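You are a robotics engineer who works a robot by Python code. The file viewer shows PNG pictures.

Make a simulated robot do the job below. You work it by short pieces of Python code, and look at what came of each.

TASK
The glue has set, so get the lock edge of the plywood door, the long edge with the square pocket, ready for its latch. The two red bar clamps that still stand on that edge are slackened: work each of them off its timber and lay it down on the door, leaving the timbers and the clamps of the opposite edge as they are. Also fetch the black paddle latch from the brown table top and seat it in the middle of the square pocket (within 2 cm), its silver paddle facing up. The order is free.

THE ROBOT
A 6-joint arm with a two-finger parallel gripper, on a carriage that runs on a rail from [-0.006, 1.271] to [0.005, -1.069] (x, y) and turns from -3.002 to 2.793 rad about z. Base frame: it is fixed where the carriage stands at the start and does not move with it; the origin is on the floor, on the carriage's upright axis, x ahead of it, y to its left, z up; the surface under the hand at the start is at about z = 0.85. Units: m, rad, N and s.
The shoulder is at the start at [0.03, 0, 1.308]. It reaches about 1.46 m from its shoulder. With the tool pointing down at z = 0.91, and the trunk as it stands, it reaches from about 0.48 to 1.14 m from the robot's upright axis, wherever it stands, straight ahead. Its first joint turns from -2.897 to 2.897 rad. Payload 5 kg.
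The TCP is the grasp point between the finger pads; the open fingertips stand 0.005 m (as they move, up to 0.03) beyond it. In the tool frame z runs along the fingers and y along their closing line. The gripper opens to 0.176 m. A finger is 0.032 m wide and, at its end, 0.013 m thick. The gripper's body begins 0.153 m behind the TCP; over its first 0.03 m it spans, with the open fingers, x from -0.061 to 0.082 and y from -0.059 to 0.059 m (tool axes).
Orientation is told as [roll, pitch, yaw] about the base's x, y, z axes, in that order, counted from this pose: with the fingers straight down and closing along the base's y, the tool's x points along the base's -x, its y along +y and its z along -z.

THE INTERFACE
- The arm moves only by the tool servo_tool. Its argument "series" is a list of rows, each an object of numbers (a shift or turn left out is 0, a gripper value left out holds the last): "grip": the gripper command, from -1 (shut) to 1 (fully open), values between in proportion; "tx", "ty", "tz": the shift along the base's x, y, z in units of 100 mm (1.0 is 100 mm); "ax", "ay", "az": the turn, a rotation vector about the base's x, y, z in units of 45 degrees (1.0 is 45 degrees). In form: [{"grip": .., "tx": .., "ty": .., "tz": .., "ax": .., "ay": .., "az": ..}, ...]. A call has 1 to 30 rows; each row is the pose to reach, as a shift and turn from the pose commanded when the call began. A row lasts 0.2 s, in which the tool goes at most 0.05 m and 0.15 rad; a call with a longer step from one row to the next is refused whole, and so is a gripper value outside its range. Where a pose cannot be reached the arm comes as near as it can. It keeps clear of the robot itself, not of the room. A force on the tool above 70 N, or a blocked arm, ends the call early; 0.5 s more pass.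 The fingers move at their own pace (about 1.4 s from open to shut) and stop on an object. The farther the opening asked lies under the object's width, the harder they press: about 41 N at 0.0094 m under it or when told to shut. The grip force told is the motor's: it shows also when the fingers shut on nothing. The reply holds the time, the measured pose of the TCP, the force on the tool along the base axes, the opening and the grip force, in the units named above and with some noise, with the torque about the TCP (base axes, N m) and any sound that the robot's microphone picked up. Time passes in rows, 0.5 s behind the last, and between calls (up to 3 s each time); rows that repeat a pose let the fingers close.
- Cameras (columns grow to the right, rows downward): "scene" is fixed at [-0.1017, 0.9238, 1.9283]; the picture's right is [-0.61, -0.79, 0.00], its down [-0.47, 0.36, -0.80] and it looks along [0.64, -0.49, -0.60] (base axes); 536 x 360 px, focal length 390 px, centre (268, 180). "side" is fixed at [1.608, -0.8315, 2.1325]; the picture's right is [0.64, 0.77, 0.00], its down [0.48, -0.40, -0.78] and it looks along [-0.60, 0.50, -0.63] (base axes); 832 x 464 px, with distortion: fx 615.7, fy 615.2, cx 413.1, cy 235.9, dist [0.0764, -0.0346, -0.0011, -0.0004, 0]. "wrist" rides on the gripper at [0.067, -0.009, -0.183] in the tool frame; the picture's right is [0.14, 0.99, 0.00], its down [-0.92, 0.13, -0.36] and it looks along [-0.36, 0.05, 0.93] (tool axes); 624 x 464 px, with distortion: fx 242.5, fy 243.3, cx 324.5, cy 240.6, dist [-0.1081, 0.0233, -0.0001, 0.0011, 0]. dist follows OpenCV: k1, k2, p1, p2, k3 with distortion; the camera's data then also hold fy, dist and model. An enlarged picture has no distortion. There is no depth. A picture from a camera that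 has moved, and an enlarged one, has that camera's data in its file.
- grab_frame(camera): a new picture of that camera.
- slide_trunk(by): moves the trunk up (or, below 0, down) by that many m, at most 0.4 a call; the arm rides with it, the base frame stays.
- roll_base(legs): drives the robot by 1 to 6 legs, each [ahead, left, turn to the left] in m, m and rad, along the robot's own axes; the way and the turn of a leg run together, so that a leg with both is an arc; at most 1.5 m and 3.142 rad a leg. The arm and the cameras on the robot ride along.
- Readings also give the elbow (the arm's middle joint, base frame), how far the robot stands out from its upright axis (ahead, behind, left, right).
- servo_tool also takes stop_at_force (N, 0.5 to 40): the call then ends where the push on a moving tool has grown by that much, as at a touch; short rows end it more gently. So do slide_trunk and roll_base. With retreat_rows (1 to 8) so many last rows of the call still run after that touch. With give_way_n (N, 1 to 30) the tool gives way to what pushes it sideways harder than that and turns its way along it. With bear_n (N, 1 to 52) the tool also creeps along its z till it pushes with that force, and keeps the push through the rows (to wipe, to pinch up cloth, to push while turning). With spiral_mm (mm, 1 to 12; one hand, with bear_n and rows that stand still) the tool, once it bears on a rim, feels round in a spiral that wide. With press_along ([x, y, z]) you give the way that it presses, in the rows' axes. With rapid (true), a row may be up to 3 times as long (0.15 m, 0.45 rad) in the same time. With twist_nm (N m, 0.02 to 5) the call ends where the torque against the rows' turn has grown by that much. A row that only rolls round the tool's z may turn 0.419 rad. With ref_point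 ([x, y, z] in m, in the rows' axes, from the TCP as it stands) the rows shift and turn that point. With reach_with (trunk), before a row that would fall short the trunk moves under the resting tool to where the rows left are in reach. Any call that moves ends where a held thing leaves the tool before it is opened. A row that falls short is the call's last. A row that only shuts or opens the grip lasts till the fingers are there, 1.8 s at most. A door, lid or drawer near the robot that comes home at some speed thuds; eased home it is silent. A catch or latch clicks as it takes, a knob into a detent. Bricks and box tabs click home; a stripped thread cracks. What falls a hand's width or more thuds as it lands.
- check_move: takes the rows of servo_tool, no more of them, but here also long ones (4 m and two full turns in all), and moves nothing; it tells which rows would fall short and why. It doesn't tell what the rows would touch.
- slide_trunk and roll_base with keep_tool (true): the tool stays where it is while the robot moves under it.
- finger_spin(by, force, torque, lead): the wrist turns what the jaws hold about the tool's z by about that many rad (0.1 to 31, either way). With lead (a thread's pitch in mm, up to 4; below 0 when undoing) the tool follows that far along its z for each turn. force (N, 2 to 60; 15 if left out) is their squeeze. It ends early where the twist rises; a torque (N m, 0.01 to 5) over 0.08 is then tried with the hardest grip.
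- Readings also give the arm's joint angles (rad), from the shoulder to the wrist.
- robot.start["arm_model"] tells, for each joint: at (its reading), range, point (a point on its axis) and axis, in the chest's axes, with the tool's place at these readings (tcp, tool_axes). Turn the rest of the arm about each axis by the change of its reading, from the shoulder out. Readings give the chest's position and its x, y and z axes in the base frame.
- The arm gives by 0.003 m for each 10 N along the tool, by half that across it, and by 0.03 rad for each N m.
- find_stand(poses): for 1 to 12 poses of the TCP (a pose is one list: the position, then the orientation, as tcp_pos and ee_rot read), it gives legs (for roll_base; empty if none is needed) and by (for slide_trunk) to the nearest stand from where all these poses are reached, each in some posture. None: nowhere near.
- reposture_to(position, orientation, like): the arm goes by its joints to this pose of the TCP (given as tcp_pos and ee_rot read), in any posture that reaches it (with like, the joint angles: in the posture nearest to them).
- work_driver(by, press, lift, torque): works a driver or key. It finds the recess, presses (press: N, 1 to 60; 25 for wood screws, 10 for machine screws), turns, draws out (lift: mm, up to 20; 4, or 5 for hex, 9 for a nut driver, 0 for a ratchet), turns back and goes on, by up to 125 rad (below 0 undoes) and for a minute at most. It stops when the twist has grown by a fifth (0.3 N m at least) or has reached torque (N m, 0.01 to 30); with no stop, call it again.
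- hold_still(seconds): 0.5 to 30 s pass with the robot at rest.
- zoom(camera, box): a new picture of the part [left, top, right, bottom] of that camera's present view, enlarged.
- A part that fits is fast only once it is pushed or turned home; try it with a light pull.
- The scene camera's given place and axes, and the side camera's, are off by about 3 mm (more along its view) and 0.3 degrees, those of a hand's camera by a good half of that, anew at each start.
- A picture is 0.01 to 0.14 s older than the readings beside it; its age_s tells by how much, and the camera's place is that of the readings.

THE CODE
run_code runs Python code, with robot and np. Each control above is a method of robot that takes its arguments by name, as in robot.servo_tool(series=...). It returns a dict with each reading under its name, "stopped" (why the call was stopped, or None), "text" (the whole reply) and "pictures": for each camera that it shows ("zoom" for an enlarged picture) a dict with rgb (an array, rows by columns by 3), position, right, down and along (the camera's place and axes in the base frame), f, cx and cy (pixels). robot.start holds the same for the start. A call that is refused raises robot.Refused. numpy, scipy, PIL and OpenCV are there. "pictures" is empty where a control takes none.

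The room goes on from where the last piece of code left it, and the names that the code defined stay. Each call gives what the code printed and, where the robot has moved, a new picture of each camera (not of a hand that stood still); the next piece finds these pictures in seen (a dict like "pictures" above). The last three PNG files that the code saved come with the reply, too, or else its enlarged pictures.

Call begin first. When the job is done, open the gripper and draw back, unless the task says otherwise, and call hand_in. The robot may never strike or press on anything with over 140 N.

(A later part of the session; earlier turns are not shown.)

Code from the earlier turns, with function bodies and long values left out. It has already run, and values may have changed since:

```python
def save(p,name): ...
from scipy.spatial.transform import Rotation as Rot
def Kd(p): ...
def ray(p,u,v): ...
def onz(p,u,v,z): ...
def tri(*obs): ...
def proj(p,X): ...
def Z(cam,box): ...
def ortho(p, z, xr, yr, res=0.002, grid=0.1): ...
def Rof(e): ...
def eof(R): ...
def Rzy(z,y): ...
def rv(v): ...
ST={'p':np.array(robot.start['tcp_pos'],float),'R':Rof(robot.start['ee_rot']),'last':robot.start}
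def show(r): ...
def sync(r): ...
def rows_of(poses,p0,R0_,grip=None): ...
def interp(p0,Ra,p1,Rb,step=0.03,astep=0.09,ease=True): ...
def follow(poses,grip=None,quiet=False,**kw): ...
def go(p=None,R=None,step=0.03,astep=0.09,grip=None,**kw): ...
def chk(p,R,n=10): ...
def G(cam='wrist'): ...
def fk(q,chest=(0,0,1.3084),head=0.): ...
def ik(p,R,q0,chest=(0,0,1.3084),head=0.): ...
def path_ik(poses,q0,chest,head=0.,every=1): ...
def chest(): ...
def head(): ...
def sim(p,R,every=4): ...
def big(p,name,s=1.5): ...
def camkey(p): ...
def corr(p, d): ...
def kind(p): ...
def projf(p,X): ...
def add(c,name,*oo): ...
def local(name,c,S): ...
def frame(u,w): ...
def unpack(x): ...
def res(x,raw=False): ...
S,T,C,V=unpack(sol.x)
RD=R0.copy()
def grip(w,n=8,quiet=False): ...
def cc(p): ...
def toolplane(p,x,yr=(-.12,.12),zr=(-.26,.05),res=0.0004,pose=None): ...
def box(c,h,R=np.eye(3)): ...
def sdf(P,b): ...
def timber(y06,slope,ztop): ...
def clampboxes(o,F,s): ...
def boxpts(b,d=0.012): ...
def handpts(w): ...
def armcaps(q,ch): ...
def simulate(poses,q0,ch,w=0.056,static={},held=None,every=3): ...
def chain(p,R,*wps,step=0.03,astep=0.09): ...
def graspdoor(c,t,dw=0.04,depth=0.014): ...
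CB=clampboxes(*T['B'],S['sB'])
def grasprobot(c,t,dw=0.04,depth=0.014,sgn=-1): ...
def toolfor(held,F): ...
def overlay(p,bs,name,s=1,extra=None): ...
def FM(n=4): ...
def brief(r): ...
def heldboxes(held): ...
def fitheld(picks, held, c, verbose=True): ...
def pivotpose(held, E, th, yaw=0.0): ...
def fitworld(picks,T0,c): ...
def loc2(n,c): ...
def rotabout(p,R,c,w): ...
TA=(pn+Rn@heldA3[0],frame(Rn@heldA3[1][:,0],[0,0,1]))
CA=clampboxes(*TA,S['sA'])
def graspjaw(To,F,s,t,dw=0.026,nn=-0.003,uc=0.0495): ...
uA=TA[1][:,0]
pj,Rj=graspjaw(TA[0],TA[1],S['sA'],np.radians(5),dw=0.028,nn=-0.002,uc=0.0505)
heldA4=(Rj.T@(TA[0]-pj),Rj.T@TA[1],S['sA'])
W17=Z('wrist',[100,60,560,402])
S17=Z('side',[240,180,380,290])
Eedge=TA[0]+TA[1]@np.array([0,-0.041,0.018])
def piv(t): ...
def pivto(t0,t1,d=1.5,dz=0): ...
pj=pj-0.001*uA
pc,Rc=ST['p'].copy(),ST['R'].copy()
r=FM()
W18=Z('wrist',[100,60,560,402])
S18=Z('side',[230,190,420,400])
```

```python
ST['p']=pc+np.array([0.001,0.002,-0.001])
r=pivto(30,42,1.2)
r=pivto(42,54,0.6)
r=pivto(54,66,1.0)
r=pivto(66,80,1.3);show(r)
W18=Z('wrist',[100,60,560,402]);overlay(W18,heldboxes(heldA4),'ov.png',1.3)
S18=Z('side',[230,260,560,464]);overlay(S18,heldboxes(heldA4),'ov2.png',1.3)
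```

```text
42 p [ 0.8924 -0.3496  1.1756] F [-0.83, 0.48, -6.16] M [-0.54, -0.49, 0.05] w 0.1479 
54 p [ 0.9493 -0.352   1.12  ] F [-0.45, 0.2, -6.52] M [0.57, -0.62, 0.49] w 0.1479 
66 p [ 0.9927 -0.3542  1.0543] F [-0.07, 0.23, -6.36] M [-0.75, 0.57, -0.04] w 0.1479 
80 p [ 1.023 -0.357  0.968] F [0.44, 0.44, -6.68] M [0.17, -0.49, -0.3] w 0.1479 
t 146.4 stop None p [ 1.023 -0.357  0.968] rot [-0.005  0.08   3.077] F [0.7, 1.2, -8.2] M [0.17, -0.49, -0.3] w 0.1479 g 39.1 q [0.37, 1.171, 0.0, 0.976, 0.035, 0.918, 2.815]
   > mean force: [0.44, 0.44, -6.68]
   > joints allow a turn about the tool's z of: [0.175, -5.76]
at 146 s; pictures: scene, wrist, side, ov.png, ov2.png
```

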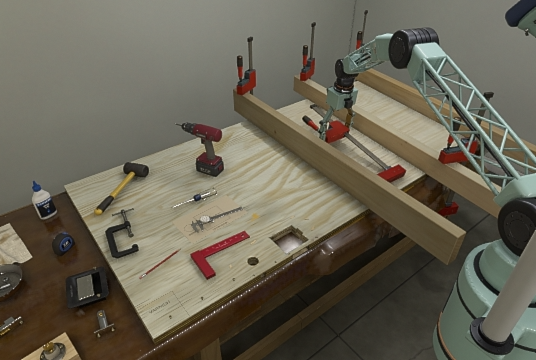

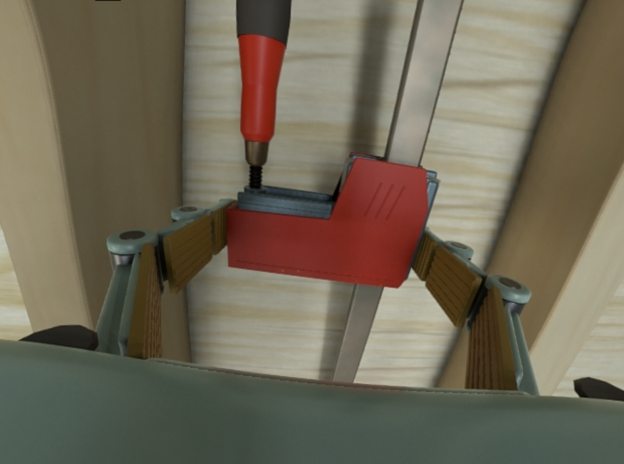

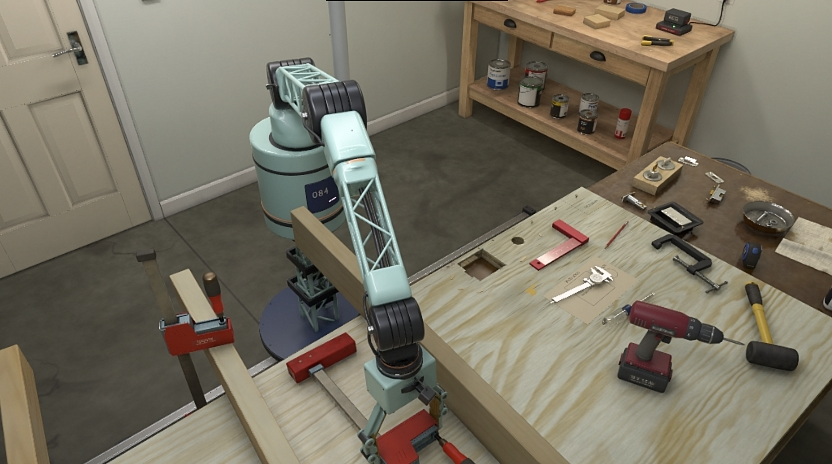

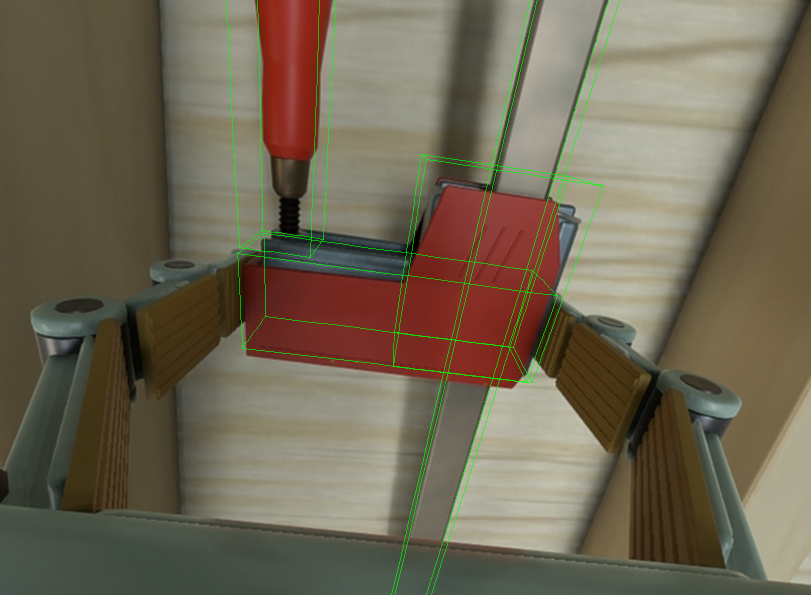

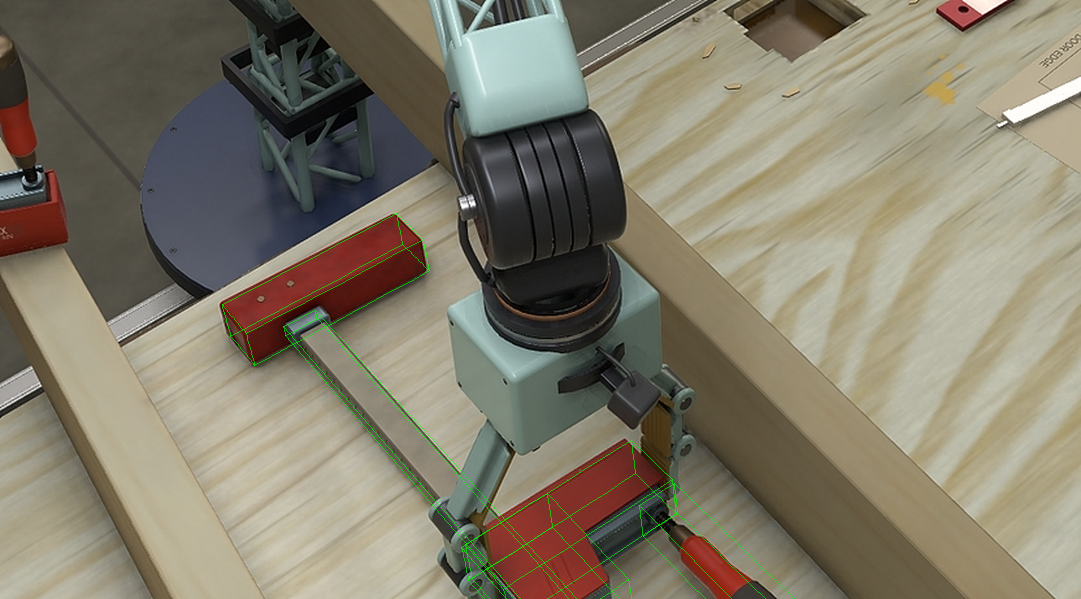

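```python
r=pivto(80,87.5,1.0)
t=87.5
for k in range(10):
    r=pivto(t,t+0.41,0.4);t+=0.41
    if r['mean force'][2]>-1.0: break
W18=Z('wrist',[100,60,560,402]);overlay(W18,heldboxes(heldA4),'ov.png',1.3)
sc=Z('scene',[280,80,430,200])
```

```text
87.5 p [ 1.03   -0.3562  0.9195] F [-0.61, 0.08, -7.07] M [0.64, -0.66, 0.35] w 0.1479 
87.91 p [ 1.0302 -0.3574  0.9156] F [-0.49, -0.19, -6.47] M [-1.38, 0.8, 0.09] w 0.1479 
88.32 p [ 1.0295 -0.3562  0.9141] F [0.57, 0.4, -6.81] M [-0.61, 0.45, -0.31] w 0.1479 
88.72999999999999 p [ 1.0309 -0.357   0.9129] F [-0.27, 0.24, -6.91] M [-0.54, -0.67, -0.04] w 0.1479 
89.13999999999999 p [ 1.03   -0.3562  0.9123] F [-0.19, 0.16, -3.99] M [-0.36, 0.51, -0.91] w 0.1479 
89.54999999999998 p [ 1.0317 -0.3567  0.9108] F [-0.73, 1.27, -0.74] M [-1.11, -0.56, 0.96] w 0.1475
at 154 s; pictures: scene, wrist, side, ov.png
```

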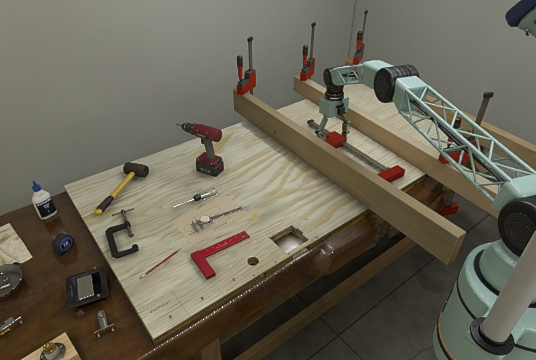

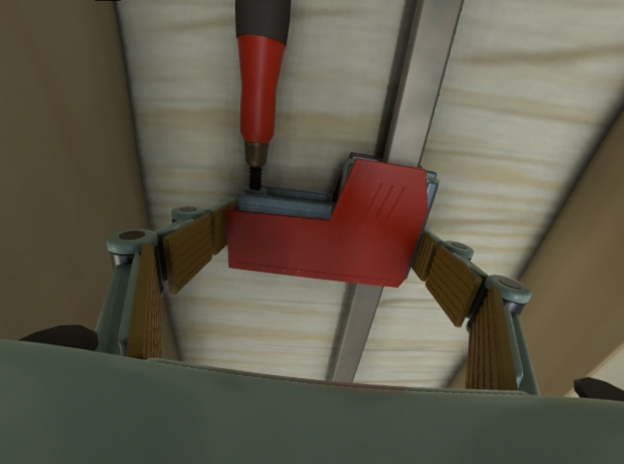

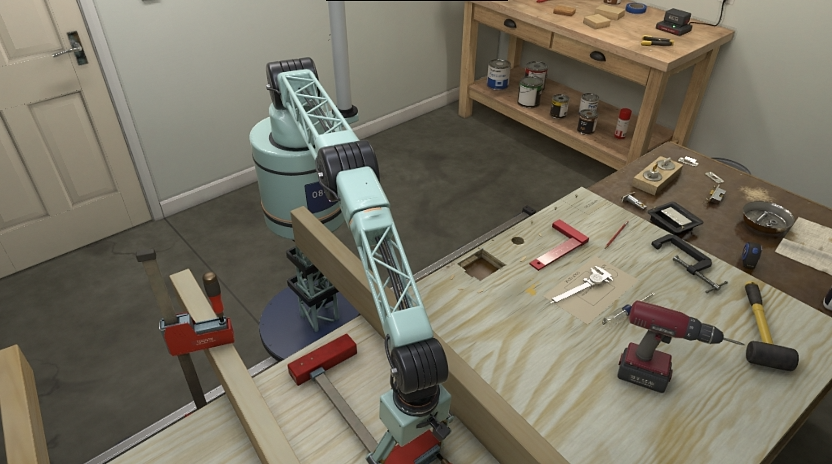

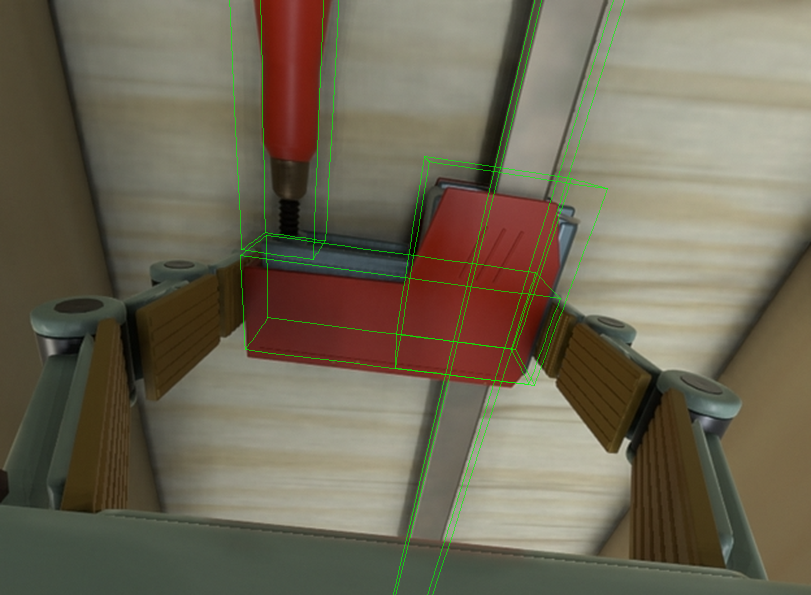

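```python
r=robot.servo_tool(series=[{'grip':w/0.088-1} for w in (0.14,0.14,0.146,0.146,0.152,0.16,0.17,0.17,0.17)]);show(r);ST['last']=r
CAflat=heldboxes(heldA4)
r=go(ST['p']+[-0.005,0,0.06],step=0.015)
r=go([0.92,-0.36,1.25],step=0.035)
```

```text
t 157.2 stop None p [ 1.031  -0.355   0.9114] rot [ 0.01  -0.087  3.077] F [-0.5, -0.2, 0.0] M [0.0, 0.01, -0.02] w 0.17 g 0.0 q [0.347, 1.381, 0.0, 0.593, -0.037, 1.248, 2.871]
   > mean force: [-0.32, 0.31, -0.46]
   > joints allow a turn about the tool's z of: [0.0, -5.76]
t 159.1 stop None p [ 1.0269 -0.3561  0.9707] rot [-0.005 -0.086  3.078] F [-0.3, 0.0, -0.9] M [-0.01, -0.06, 0.01] w 0.17 g 0.1 q [0.354, 1.307, 0.0, 0.639, -0.021, 1.279, 2.857]
   > joints allow a turn about the tool's z of: [0.0, -5.76]
t 161.7 stop None p [ 0.9206 -0.3619  1.2499] rot [-0.005 -0.082  3.078] F [0.3, 0.7, 0.7] M [-0.02, -0.05, 0.03] w 0.17 g 0.1 q [0.394, 0.888, 0.0, 0.993, -0.024, 1.339, 2.815]
   > joints allow a turn about the tool's z of: [0.175, -5.76]
at 162 s; pictures: scene, wrist, side
```

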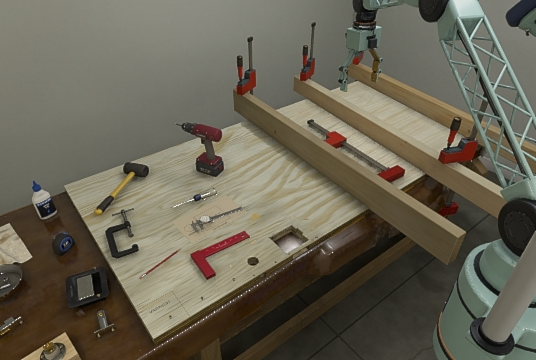

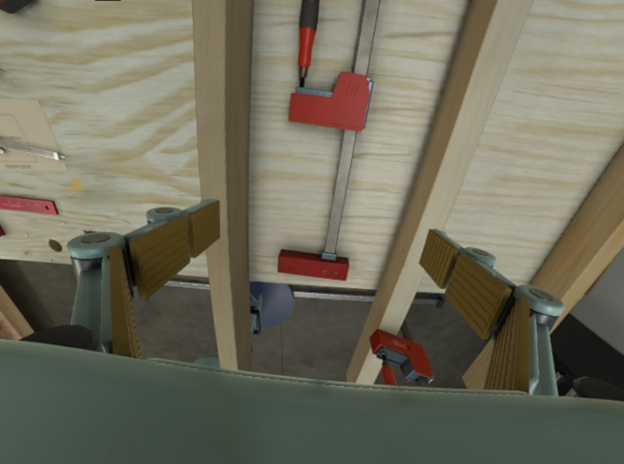

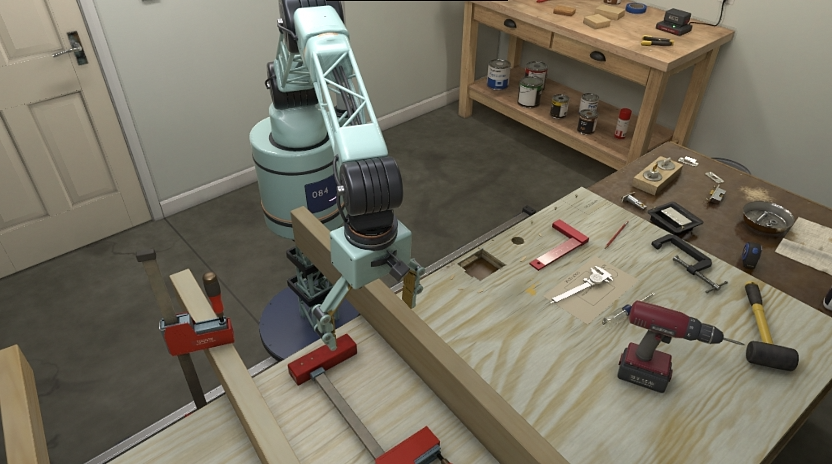

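```python
uB,wB,nB=T['B'][1].T
pjB,RjB=graspjaw(T['B'][0],T['B'][1],S['sB'],np.radians(22),dw=0.029,nn=-0.003,uc=0.0505);print(pjB)
preB=pjB-0.10*RjB[:,2]
heldB=(RjB.T@(T['B'][0]-pjB),RjB.T@T['B'][1],S['sB'])
st={'cB':CB,'cA':CAflat}
posesB=chain(ST['p'],ST['R'],([0.62,-0.36,1.33],rv([0,0,np.pi-0.2])@RD),([0.42,-0.42,1.28],Rzy([0.6,-0.25,-0.76],-uB)),(preB+[0,0,0.1],RjB),(preB,None))
for cy in (0.1,):
    ch=(0,cy,1.308)
    q=ST['last']['joint angles']
    q=simulate(posesB,q,ch,w=0.176,static=st,every=3)
    print('approach');q=simulate(chain(preB,RjB,(pjB,None)),q,ch,w=0.176,static=st,every=2)
    Fb=frame([0.1,1,0],[0,0,1]);Rb=toolfor(heldB,Fb)
    p1=pjB+[0,0,0.004]-0.13*uB;p2=np.array([0.45,-0.73,1.03]);p3=np.array([0.45,-0.74,1.28]);p4=np.array([0.645,-0.785,1.27])
    print('extract');q=simulate(chain(pjB,RjB,(p1,None),(p2,Rb),(p3,None),(p4,None)),q,ch,w=0.148,static={'cA':CAflat},held=heldB,every=2)
```

```text
[ 0.5119 -0.5749  1.0187]
0 [ 0.911 -0.36   1.252] [ 0.47  0.94  0.88 -0.03  1.39  2.74] dq0.11  arm-tA:146 fing-tA:222 fing-tB:276 fing-cA:328
3 [ 0.838 -0.36   1.272] [ 0.51  0.79  1.15 -0.03  1.25  2.74] dq0.09  arm-tA:146 fing-tA:243 fing-cB:268 fing-tB:291
6 [ 0.756 -0.36   1.294] [ 0.56  0.65  1.38 -0.02  1.14  2.73] dq0.07  arm-tA:146 fing-cB:199 fing-tA:265 body-cB:307
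9 [ 0.675 -0.36   1.315] [ 0.62  0.53  1.57 -0.01  1.06  2.7 ] dq0.06  arm-tA:146 fing-cB:150 body-cB:287 fing-tA:288
12 [ 0.62 -0.36  1.33] [0.66 0.45 1.67 0.   1.02 2.68] dq0.02  fing-cB:142 arm-tA:146 body-cB:279 fing-tA:303
15 [ 0.576 -0.373  1.319] [0.74 0.37 1.86 0.09 0.77 2.58] dq0.12  fing-cB:119 arm-tA:146 body-cB:254 fing-tA:293
18 [ 0.509 -0.393  1.302] [0.9  0.28 2.11 0.47 0.46 2.16] dq0.20  fing-cB:106 arm-tA:146 body-cB:233 arm-cB:280
21 [ 0.442 -0.413  1.286] [1.09 0.25 2.32 1.41 0.4  1.14] dq0.37  fing-cB:116 arm-tA:146 body-cB:243 fing-tA:279
24 [ 0.42  -0.427  1.273] [1.17 0.28 2.39 1.76 0.5  0.74] dq0.10  fing-cB:126 arm-tA:146 body-cB:250 fing-tB:268
27 [ 0.423 -0.479  1.218] [1.27 0.49 2.42 2.11 0.81 0.25] dq0.13  fing-cB:105 arm-tA:146 fing-tB:212 body-cB:217
30 [ 0.426 -0.532  1.163] [1.35 0.72 2.38 2.18 1.13 0.04] dq0.08  fing-cB:75 arm-tA:146 fing-tB:166 body-tB:179
33 [ 0.427 -0.539  1.132] [ 1.36  0.8   2.37  2.2   1.2  -0.02] dq0.03  fing-cB:71 fing-tB:139 body-tB:142 arm-tA:146
36 [ 0.427 -0.539  1.065] [ 1.36  0.92  2.35  2.23  1.26 -0.1 ] dq0.03  fing-cB:68 body-tB:75 fing-tB:83 arm-tB:111
37 [ 0.427 -0.539  1.057] [ 1.36  0.94  2.34  2.23  1.27 -0.11] dq0.02  body-tB:67 fing-cB:68 fing-tB:78 arm-tB:103
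approach
0 [ 0.434 -0.542  1.053] [ 1.34  0.95  2.33  2.24  1.26 -0.11] dq0.01  fing-cB:60 body-tB:64 fing-tB:74 arm-tB:99
2 [ 0.469 -0.557  1.038] [ 1.29  0.97  2.27  2.29  1.25 -0.08] dq0.04  fing-cB:23 body-tB:48 fing-tB:55 arm-tB:82
4 [ 0.505 -0.572  1.022] [ 1.24  1.    2.21  2.33  1.23 -0.05] dq0.03  fing-cB:10 body-tB:32 fing-tB:38 arm-tB:65
5 [ 0.512 -0.575  1.019] [ 1.23  1.01  2.2   2.34  1.23 -0.04] dq0.01  fing-cB:10 body-tB:29 fing-tB:35 arm-tB:61
extract
0 [ 0.508 -0.583  1.019] [ 1.24  1.01  2.18  2.32  1.22 -0.03] dq0.01  clamp-tB:-0 fing-tB:12 body-tB:29 arm-tB:61
2 [ 0.491 -0.623  1.02 ] [1.28 1.01 2.11 2.26 1.17 0.02] dq0.04  clamp-tB:1 fing-tB:10 body-tB:31 arm-tB:62
4 [ 0.471 -0.67   1.021] [1.33 1.02 2.02 2.18 1.12 0.09] dq0.05  fing-tB:21 clamp-tB:29 body-tB:47 arm-tB:71
6 [ 0.461 -0.694  1.022] [1.36 1.02 1.98 2.14 1.1  0.13] dq0.02  fing-tB:32 clamp-tB:54 body-tB:54 arm-tB:82
8 [ 0.458 -0.703  1.024] [1.38 1.03 1.91 2.01 1.09 0.2 ] dq0.09  fing-tB:40 clamp-tB:63 body-tB:67 arm-tB:97
10 [ 0.453 -0.721  1.028] [1.42 1.06 1.77 1.76 1.1  0.33] dq0.12  fing-tB:59 clamp-tB:82 body-tB:101 clamp-door:108
12 [ 0.45 -0.73  1.03] [1.43 1.08 1.69 1.65 1.13 0.4 ] dq0.04  fing-tB:69 clamp-tB:92 fing-tC:100 clamp-door:114
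14 [ 0.45  -0.731  1.058] [1.43 1.04 1.7  1.63 1.13 0.43] dq0.02  fing-tB:86 clamp-tB:101 clamp-door:102 fing-tC:109
16 [ 0.45  -0.733  1.113] [1.43 0.97 1.71 1.6  1.12 0.5 ] dq0.04  clamp-door:97 clamp-tB:121 clamp-tC:125 fing-tB:129
18 [ 0.45  -0.736  1.169] [1.43 0.9  1.71 1.57 1.12 0.58] dq0.04  clamp-door:97 clamp-tB:98 clamp-tC:100 arm-held:144
20 [ 0.45  -0.738  1.224] [1.43 0.83 1.71 1.54 1.12 0.66] dq0.04  clamp-tC:95 clamp-door:97 clamp-tB:98 arm-held:144
22 [ 0.45  -0.74   1.271] [1.43 0.78 1.69 1.5  1.13 0.73] dq0.03  clamp-tC:93 clamp-tB:100 clamp-door:103 arm-held:144
24 [ 0.459 -0.742  1.28 ] [1.42 0.78 1.68 1.5  1.12 0.75] dq0.01  clamp-tC:92 clamp-door:98 clamp-tB:102 arm-held:144
26 [ 0.506 -0.753  1.277] [1.37 0.8  1.63 1.53 1.09 0.78] dq0.03  clamp-door:58 clamp-tC:89 clamp-tB:107 arm-held:144
28 [ 0.561 -0.766  1.274] [1.31 0.83 1.56 1.55 1.05 0.83] dq0.04  clamp-door:39 clamp-tC:85 clamp-tB:114 arm-held:144
30 [ 0.617 -0.779  1.271] [1.25 0.87 1.48 1.57 1.01 0.88] dq0.04  clamp-door:36 clamp-tC:80 clamp-tB:121 arm-held:144
32 [ 0.645 -0.785  1.27 ] [1.23 0.89 1.43 1.57 0.99 0.91] dq0.02  clamp-door:34 clamp-tC:78 clamp-tB:124 arm-held:144
at 162 s; pictures: none, as the robot has not moved
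```

```python
r=robot.roll_base(legs=[[0,0.08,0]],keep_tool=True);sync(r);show(r);print(r['robot x, y, heading'])
grip(0.176,3,quiet=True)
posesB=chain(ST['p'],ST['R'],([0.62,-0.36,1.33],rv([0,0,np.pi-0.2])@RD),([0.42,-0.42,1.28],Rzy([0.6,-0.25,-0.76],-uB)),(preB+[0,0,0.1],RjB),(preB,None),astep=0.06)
r=follow(posesB)
W19=Z('wrist',[100,60,560,402]);overlay(W19,CB,'ov.png',1.6)
S19=Z('side',[110,220,290,400]);overlay(S19,CB,'ov2.png',1.3)
```

```text
t 163.9 stop None p [ 0.9207 -0.3609  1.248 ] rot [-0.005 -0.088  3.079] F [0.2, -0.3, 0.2] M [0.06, 0.06, 0.01] w 0.17 g 0.1 q [0.466, 0.97, 0.0, 0.819, -0.03, 1.436, 2.744]
[-0.0022, 0.1008, 0.001]
t 174.9 stop None p [ 0.4269 -0.5373  1.0546] rot [-0.014  1.182  2.723] F [1.2, -0.2, -0.4] M [0.0, -0.02, -0.01] w 0.176 g 0.0 q [1.353, 0.941, 0.0, 2.346, 2.236, 1.271, -0.119]
   > joints allow a turn about the tool's z of: [3.142, -2.793]
at 175 s; pictures: scene, wrist, side, ov.png, ov2.png
```

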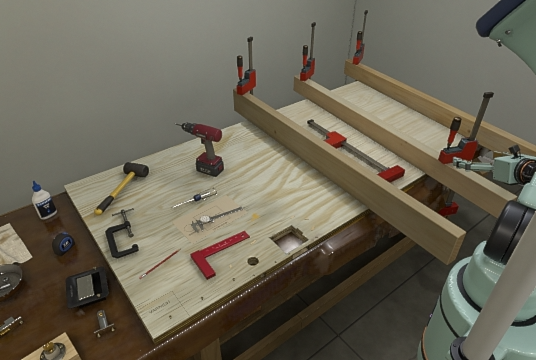

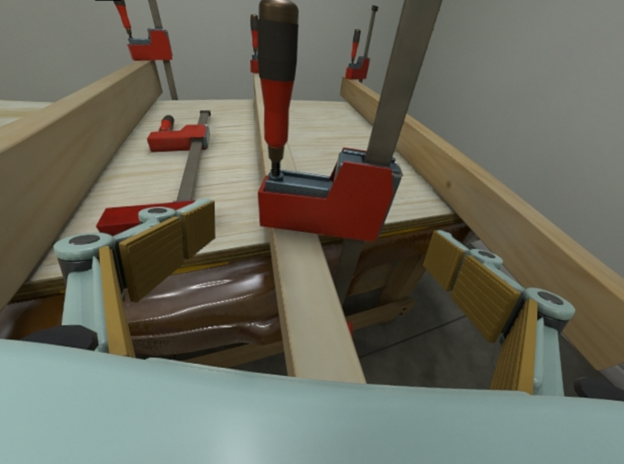

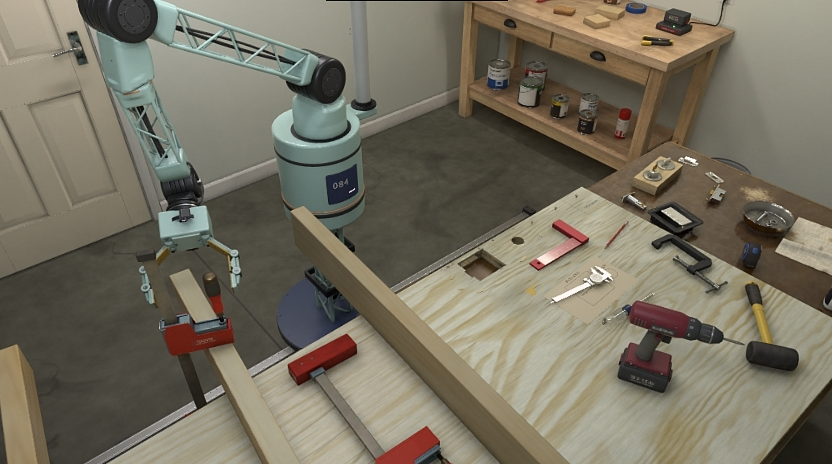

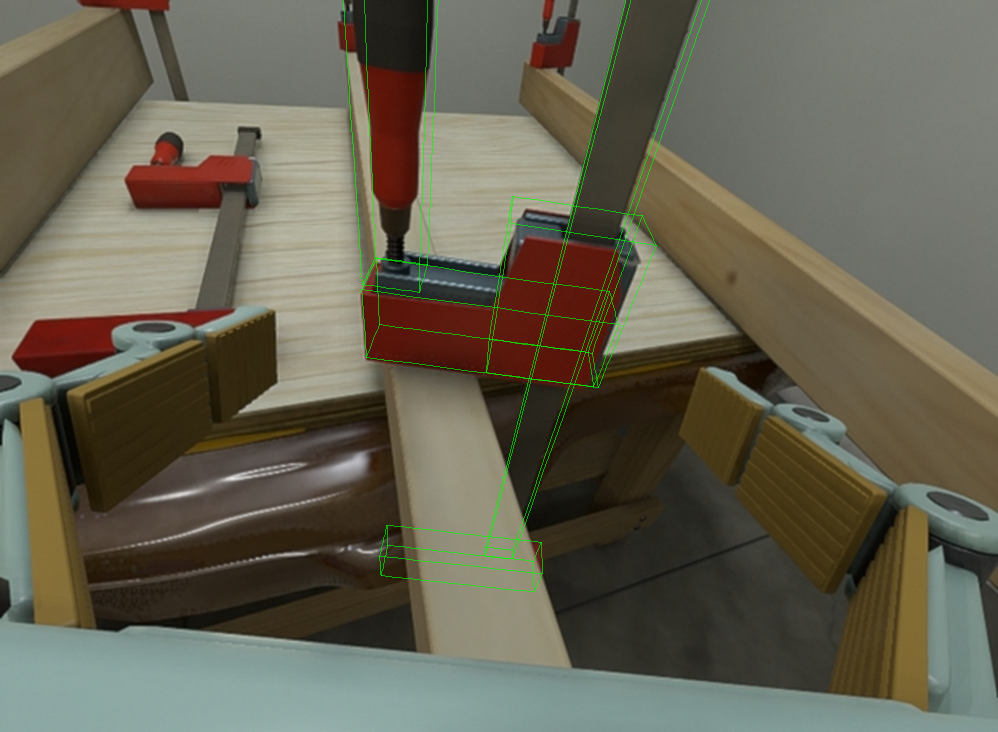

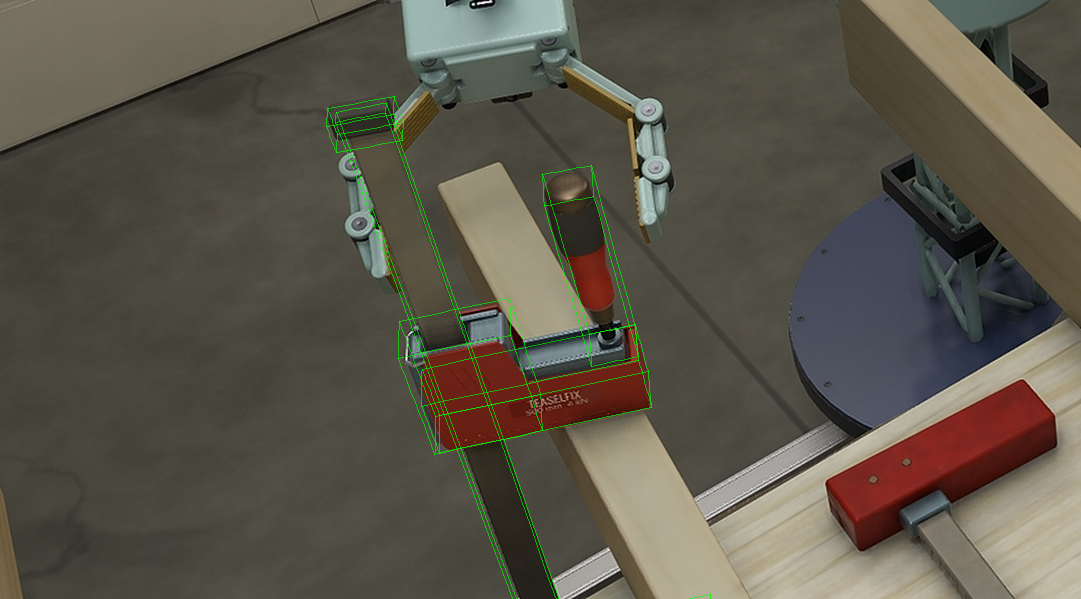

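```python
def resync(n=3):
    rs=[robot.hold_still(seconds=0.5) for _ in range(n)]
    ST['p']=np.mean([r['tcp_pos'] for r in rs],0);ST['R']=Rot.from_matrix([Rof(r['ee_rot']) for r in rs]).mean().as_matrix();ST['last']=rs[-1]
resync();print(ST['p'],preB)
r=go(pjB-0.035*RjB[:,2],RjB,step=0.015,quiet=True);brief(r)
r=go(pjB,step=0.008,stop_at_force=5)
W19=Z('wrist',[100,60,560,402]);overlay(W19,CB,'ov.png',1.6)
S19=Z('side',[130,270,270,380]);overlay(S19,CB,'ov2.png',1.3)
```

```text
[ 0.4266 -0.5374  1.0549] [ 0.4268 -0.5386  1.0566]
p [ 0.483  -0.5629  1.0348] F [0.8, -0.4, 0.3] M [-0.01, 0.01, 0.05] w 0.176 
t 180.2 stop None p [ 0.5113 -0.5765  1.021 ] rot [-0.013  1.181  2.724] F [-0.3, -0.5, 0.1] M [0.02, 0.03, 0.01] w 0.176 g 0.1 q [1.225, 1.002, 0.0, 2.199, 2.339, 1.223, -0.042]
   > joints allow a turn about the tool's z of: [2.967, -2.967]
at 180 s; pictures: scene, wrist, side, ov.png, ov2.png
```

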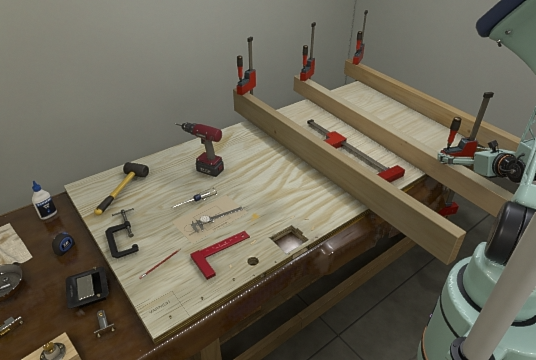

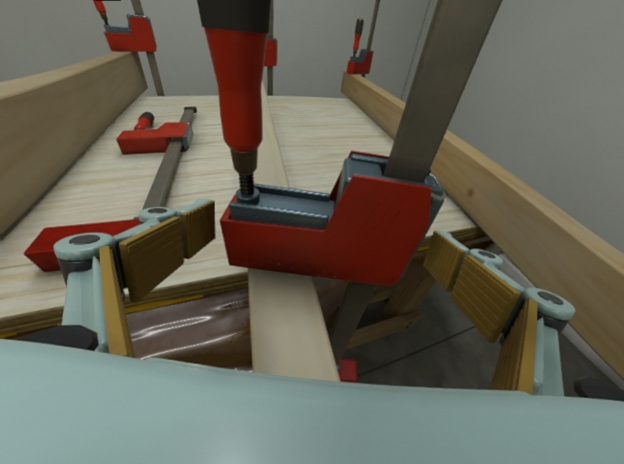

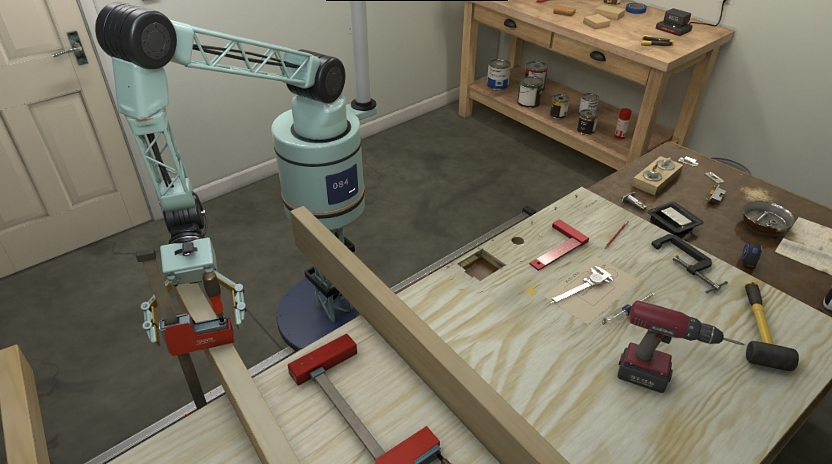

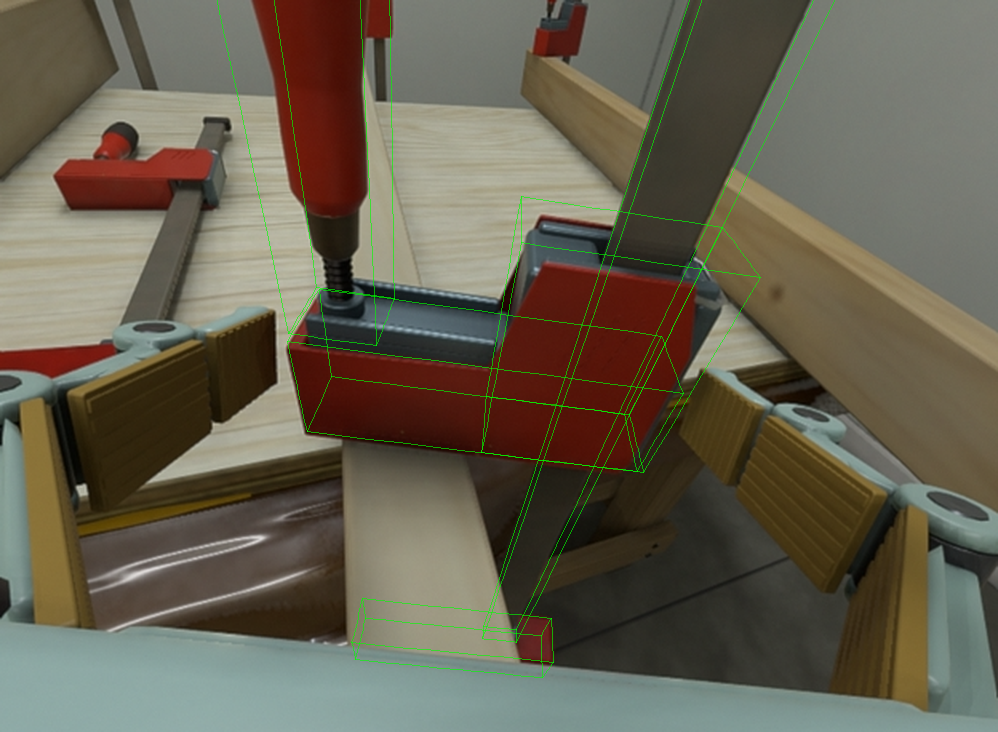

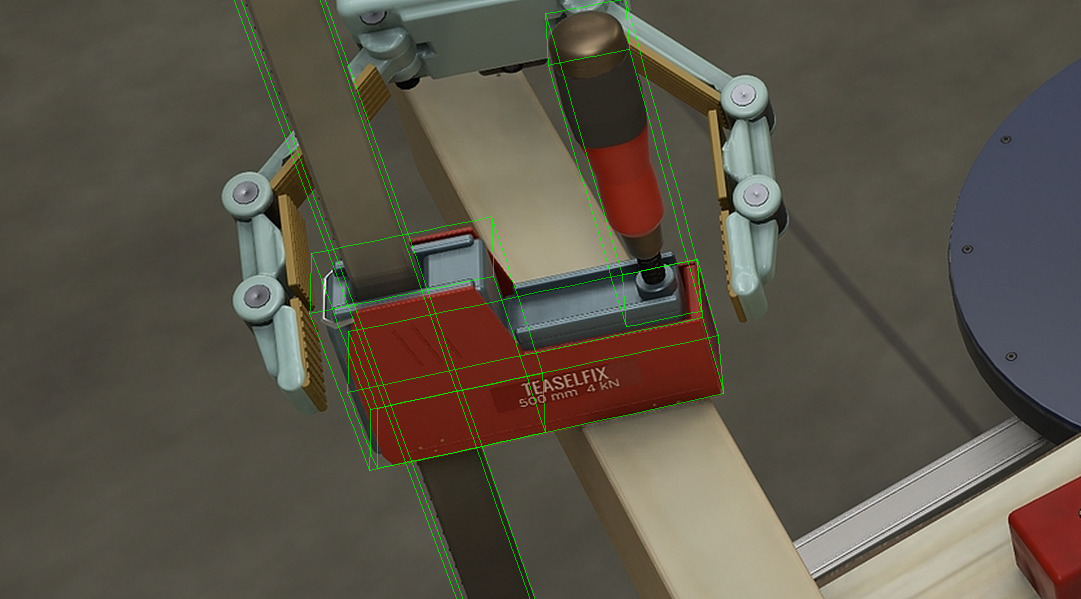

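```python
r=go(pjB+0.0015*uB+0.002*RjB[:,2],quiet=True);brief(r)
r=robot.servo_tool(series=[{'grip':w/0.088-1} for w in (0.168,0.160,0.155,0.151,0.147,0.143,0.139,0.134,0.12,0,0,0)]);show(r);ST['last']=r
r=FM();brief(r)
pn=np.array(r['tcp_pos']);Rn=Rof(r['ee_rot'])
heldB=(Rn.T@(T['B'][0]-pn),Rn.T@T['B'][1],S['sB'])
pB0=ST['p'].copy()
for k in (1,2,3):
    r=follow([(pB0+[0,0,0.002*k]-0.001*k*uB,ST['R'])]*4,quiet=True);brief(r)
    if np.linalg.norm(r['mean force'])>22: break
W19=Z('wrist',[100,60,560,402]);overlay(W19,heldboxes(heldB),'ov.png',1.6)
S19=Z('side',[130,270,270,380]);overlay(S19,heldboxes(heldB),'ov2.png',1.3)
```

```text
p [ 0.5139 -0.5751  1.0194] F [0.6, -0.2, 0.2] M [0.02, 0.0, -0.01] w 0.176 
t 184.4 stop None p [ 0.5144 -0.5759  1.0205] rot [-0.021  1.181  2.717] F [1.0, -1.3, 1.9] M [0.33, -0.08, -0.01] w 0.1482 g 39.1 q [1.222, 1.004, 0.0, 2.196, 2.337, 1.22, -0.037]
   > mean force: [-0.09, -0.25, 0.33]
   > joints allow a turn about the tool's z of: [2.967, -2.967]
p [ 0.5144 -0.5759  1.0205] F [-0.3, -1.02, 0.69] M [0.95, 0.29, 0.14] w 0.1482 
p [ 0.515  -0.5763  1.0197] F [1.08, 0.23, -1.88] M [-1.12, -0.08, -0.08] w 0.1482 
p [ 0.5144 -0.5766  1.0215] F [0.75, 0.81, -8.57] M [0.51, 0.19, 0.07] w 0.1482 
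p [ 0.514  -0.5783  1.0223] F [1.63, 0.67, -13.64] M [0.36, -0.05, -0.02] w 0.1482
at 188 s; pictures: scene, wrist, side, ov.png, ov2.png
```

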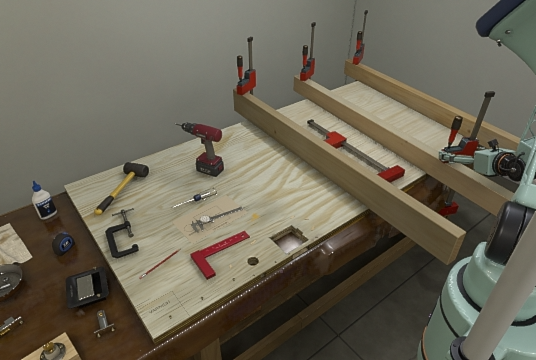

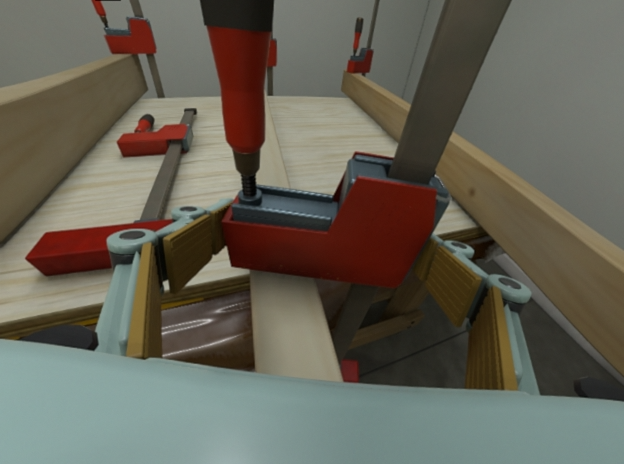

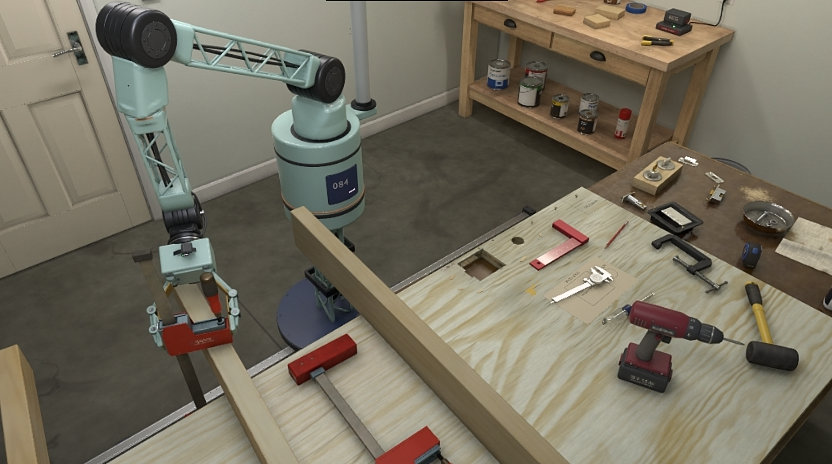

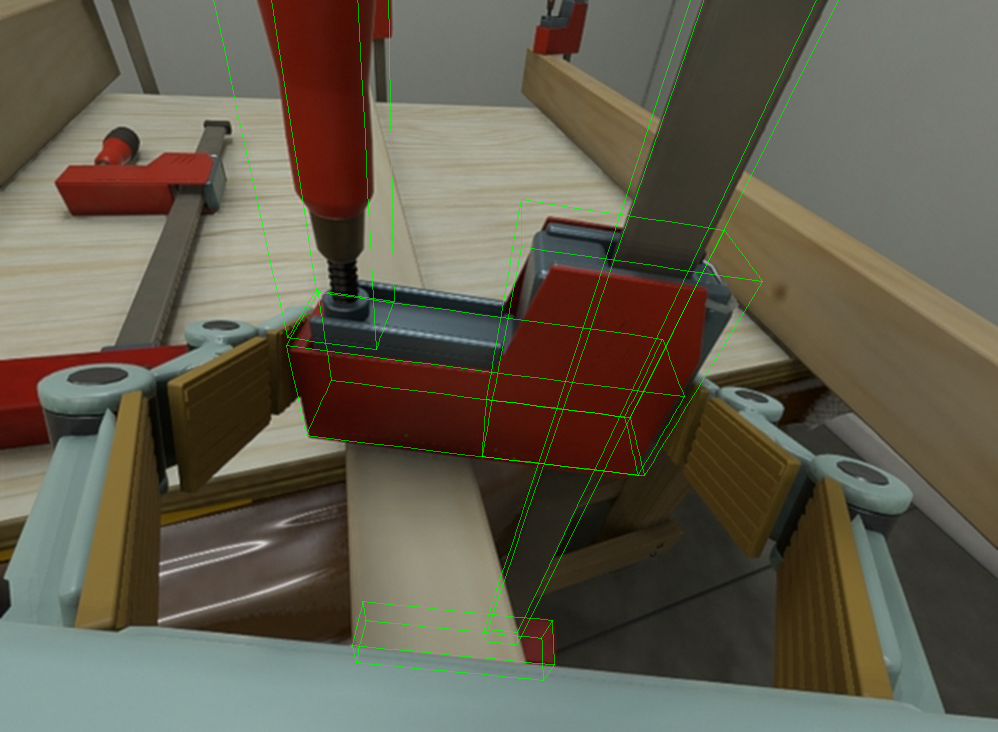

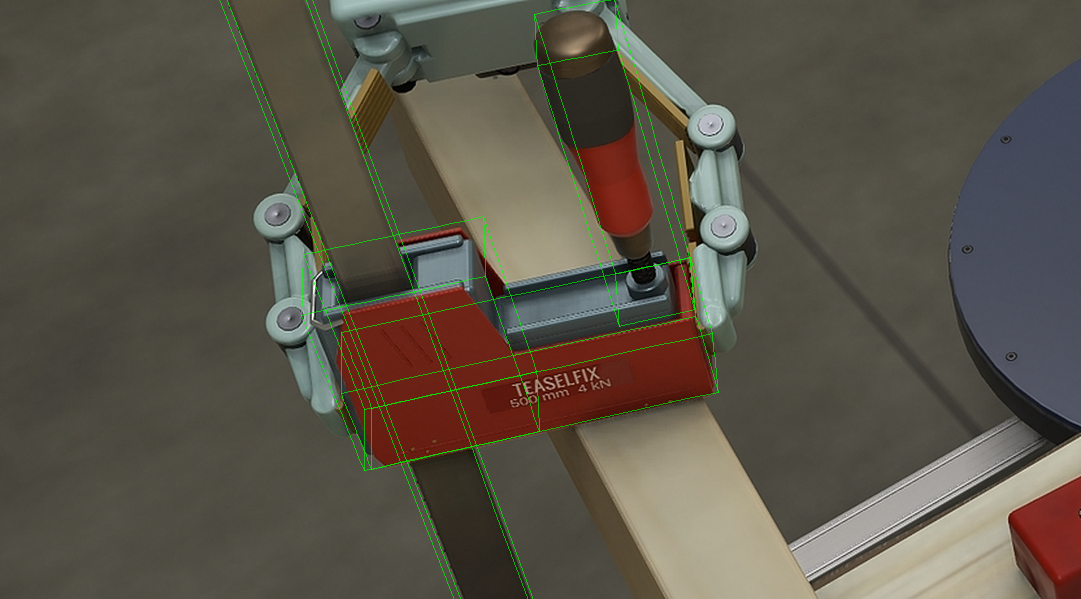

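```python
for d in (0.008,0.016,0.028,0.045,0.065,0.09):
    ps=interp(ST['p'],ST['R'],pB0+[0,0,0.005]-d*uB,ST['R'],step=0.005)
    r=follow(ps+[ps[-1]]*3,quiet=True);print(d,end=' ');brief(r)
    F=np.array(r.get('mean force',r['contact_force']))
    if np.linalg.norm(F[:2])>9 or F[2]<-24: break
W19=Z('wrist',[100,60,560,402]);overlay(W19,heldboxes(heldB),'ov.png',1.3)
sc=Z('scene',[400,130,520,240])
```

```text
0.008 p [ 0.511  -0.5847  1.0232] F [-0.52, -0.81, -13.35] M [-0.61, -0.06, -0.32] w 0.1482 
0.016 p [ 0.507  -0.5927  1.0241] F [-0.24, -0.92, -9.91] M [-1.54, 0.13, -0.45] w 0.1482 
0.028 p [ 0.5029 -0.6027  1.0253] F [-0.33, 0.28, -7.54] M [0.21, 0.04, -0.14] w 0.1483 
0.045 p [ 0.4974 -0.617   1.025 ] F [-0.57, 0.72, -5.36] M [-1.7, 0.34, -0.77] w 0.1483 
0.065 p [ 0.4912 -0.6335  1.0207] F [0.09, 0.14, -5.21] M [1.89, -0.8, 0.11] w 0.1483 
0.09 p [ 0.4836 -0.6533  1.0179] F [0.4, 0.4, -21.32] M [2.85, -0.68, 0.34] w 0.1476
at 200 s; pictures: scene, wrist, side, ov.png
```

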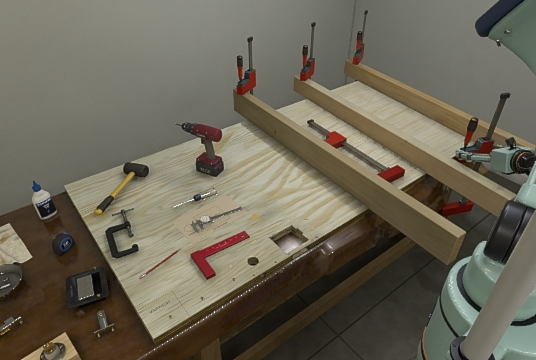

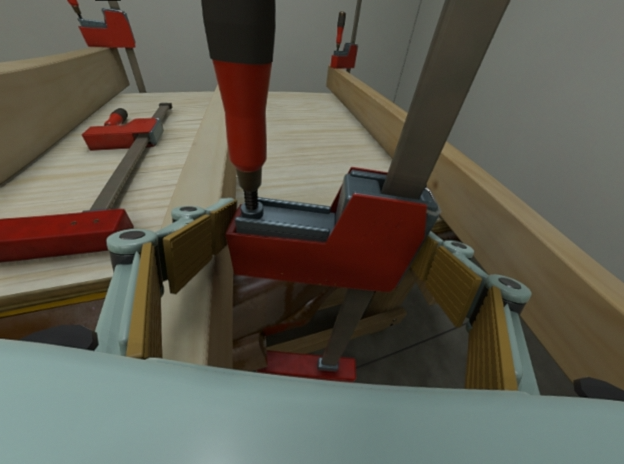

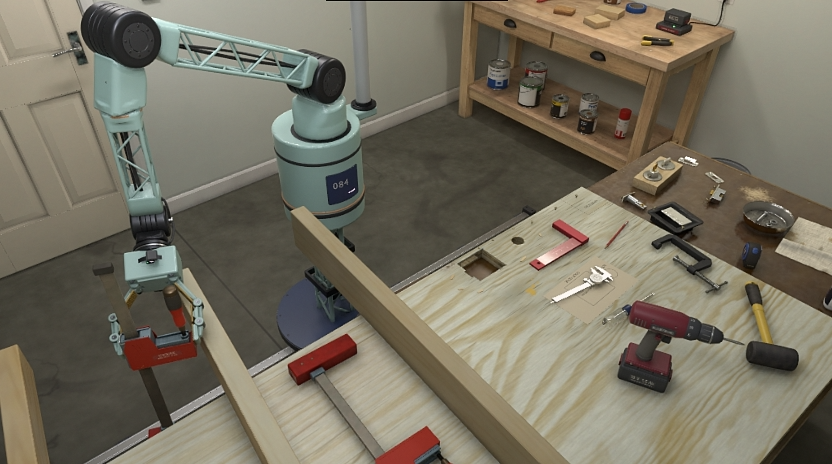

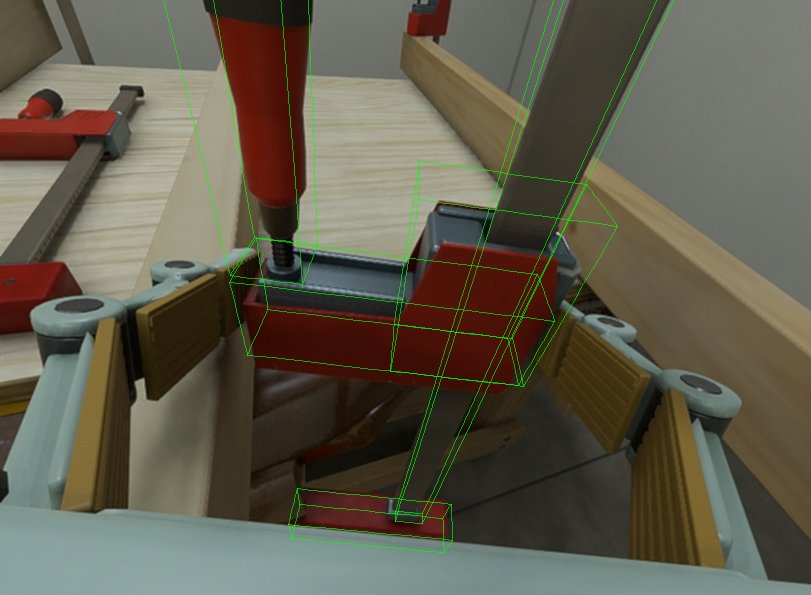

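```python
big(W19,'a.png',2.0)
print('before',heldB[1].T@(-heldB[0]),heldB[1].T@[0,0,1])
k=1/1.3
h=fitheld([('c1',W19,499*k,392*k),('c2',W19,255*k,368*k),('c3',W19,245*k,300*k),('c4',W19,404*k,317*k),('c5',W19,443*k,243*k),('c6',W19,556*k,255*k),('f5',W19,438*k,203*k),('l3',W19,449*k,504*k)],heldB,'B')
print(ST['p'],eof(ST['R']),ST['last']['tcp_pos'],ST['last']['ee_rot'],ST['last']['time'])
```

```text
before [ 0.0506  0.3015 -0.0003] [ 0.0019 -0.3754  0.9269]
res [ 1.1 -0.1  2.8 -0.1  0.4  0.8 -1.3  1.1 -0.8 -1.2  0.6  0.8 -0.6 -1.6 -2.5  0.3]
TCP in clamp frame [ 0.0519  0.3158 -0.0044] tool z in clamp frame [-0.0248 -0.3712  0.9282] tool y [-0.9997  0.0043 -0.025 ]
[ 0.4787 -0.657   1.0225] [-0.013   1.1819  2.7237] [0.4836, -0.6533, 1.0179] [-0.101, 1.165, 2.655] 200.0
at 200 s; pictures: a.png
```

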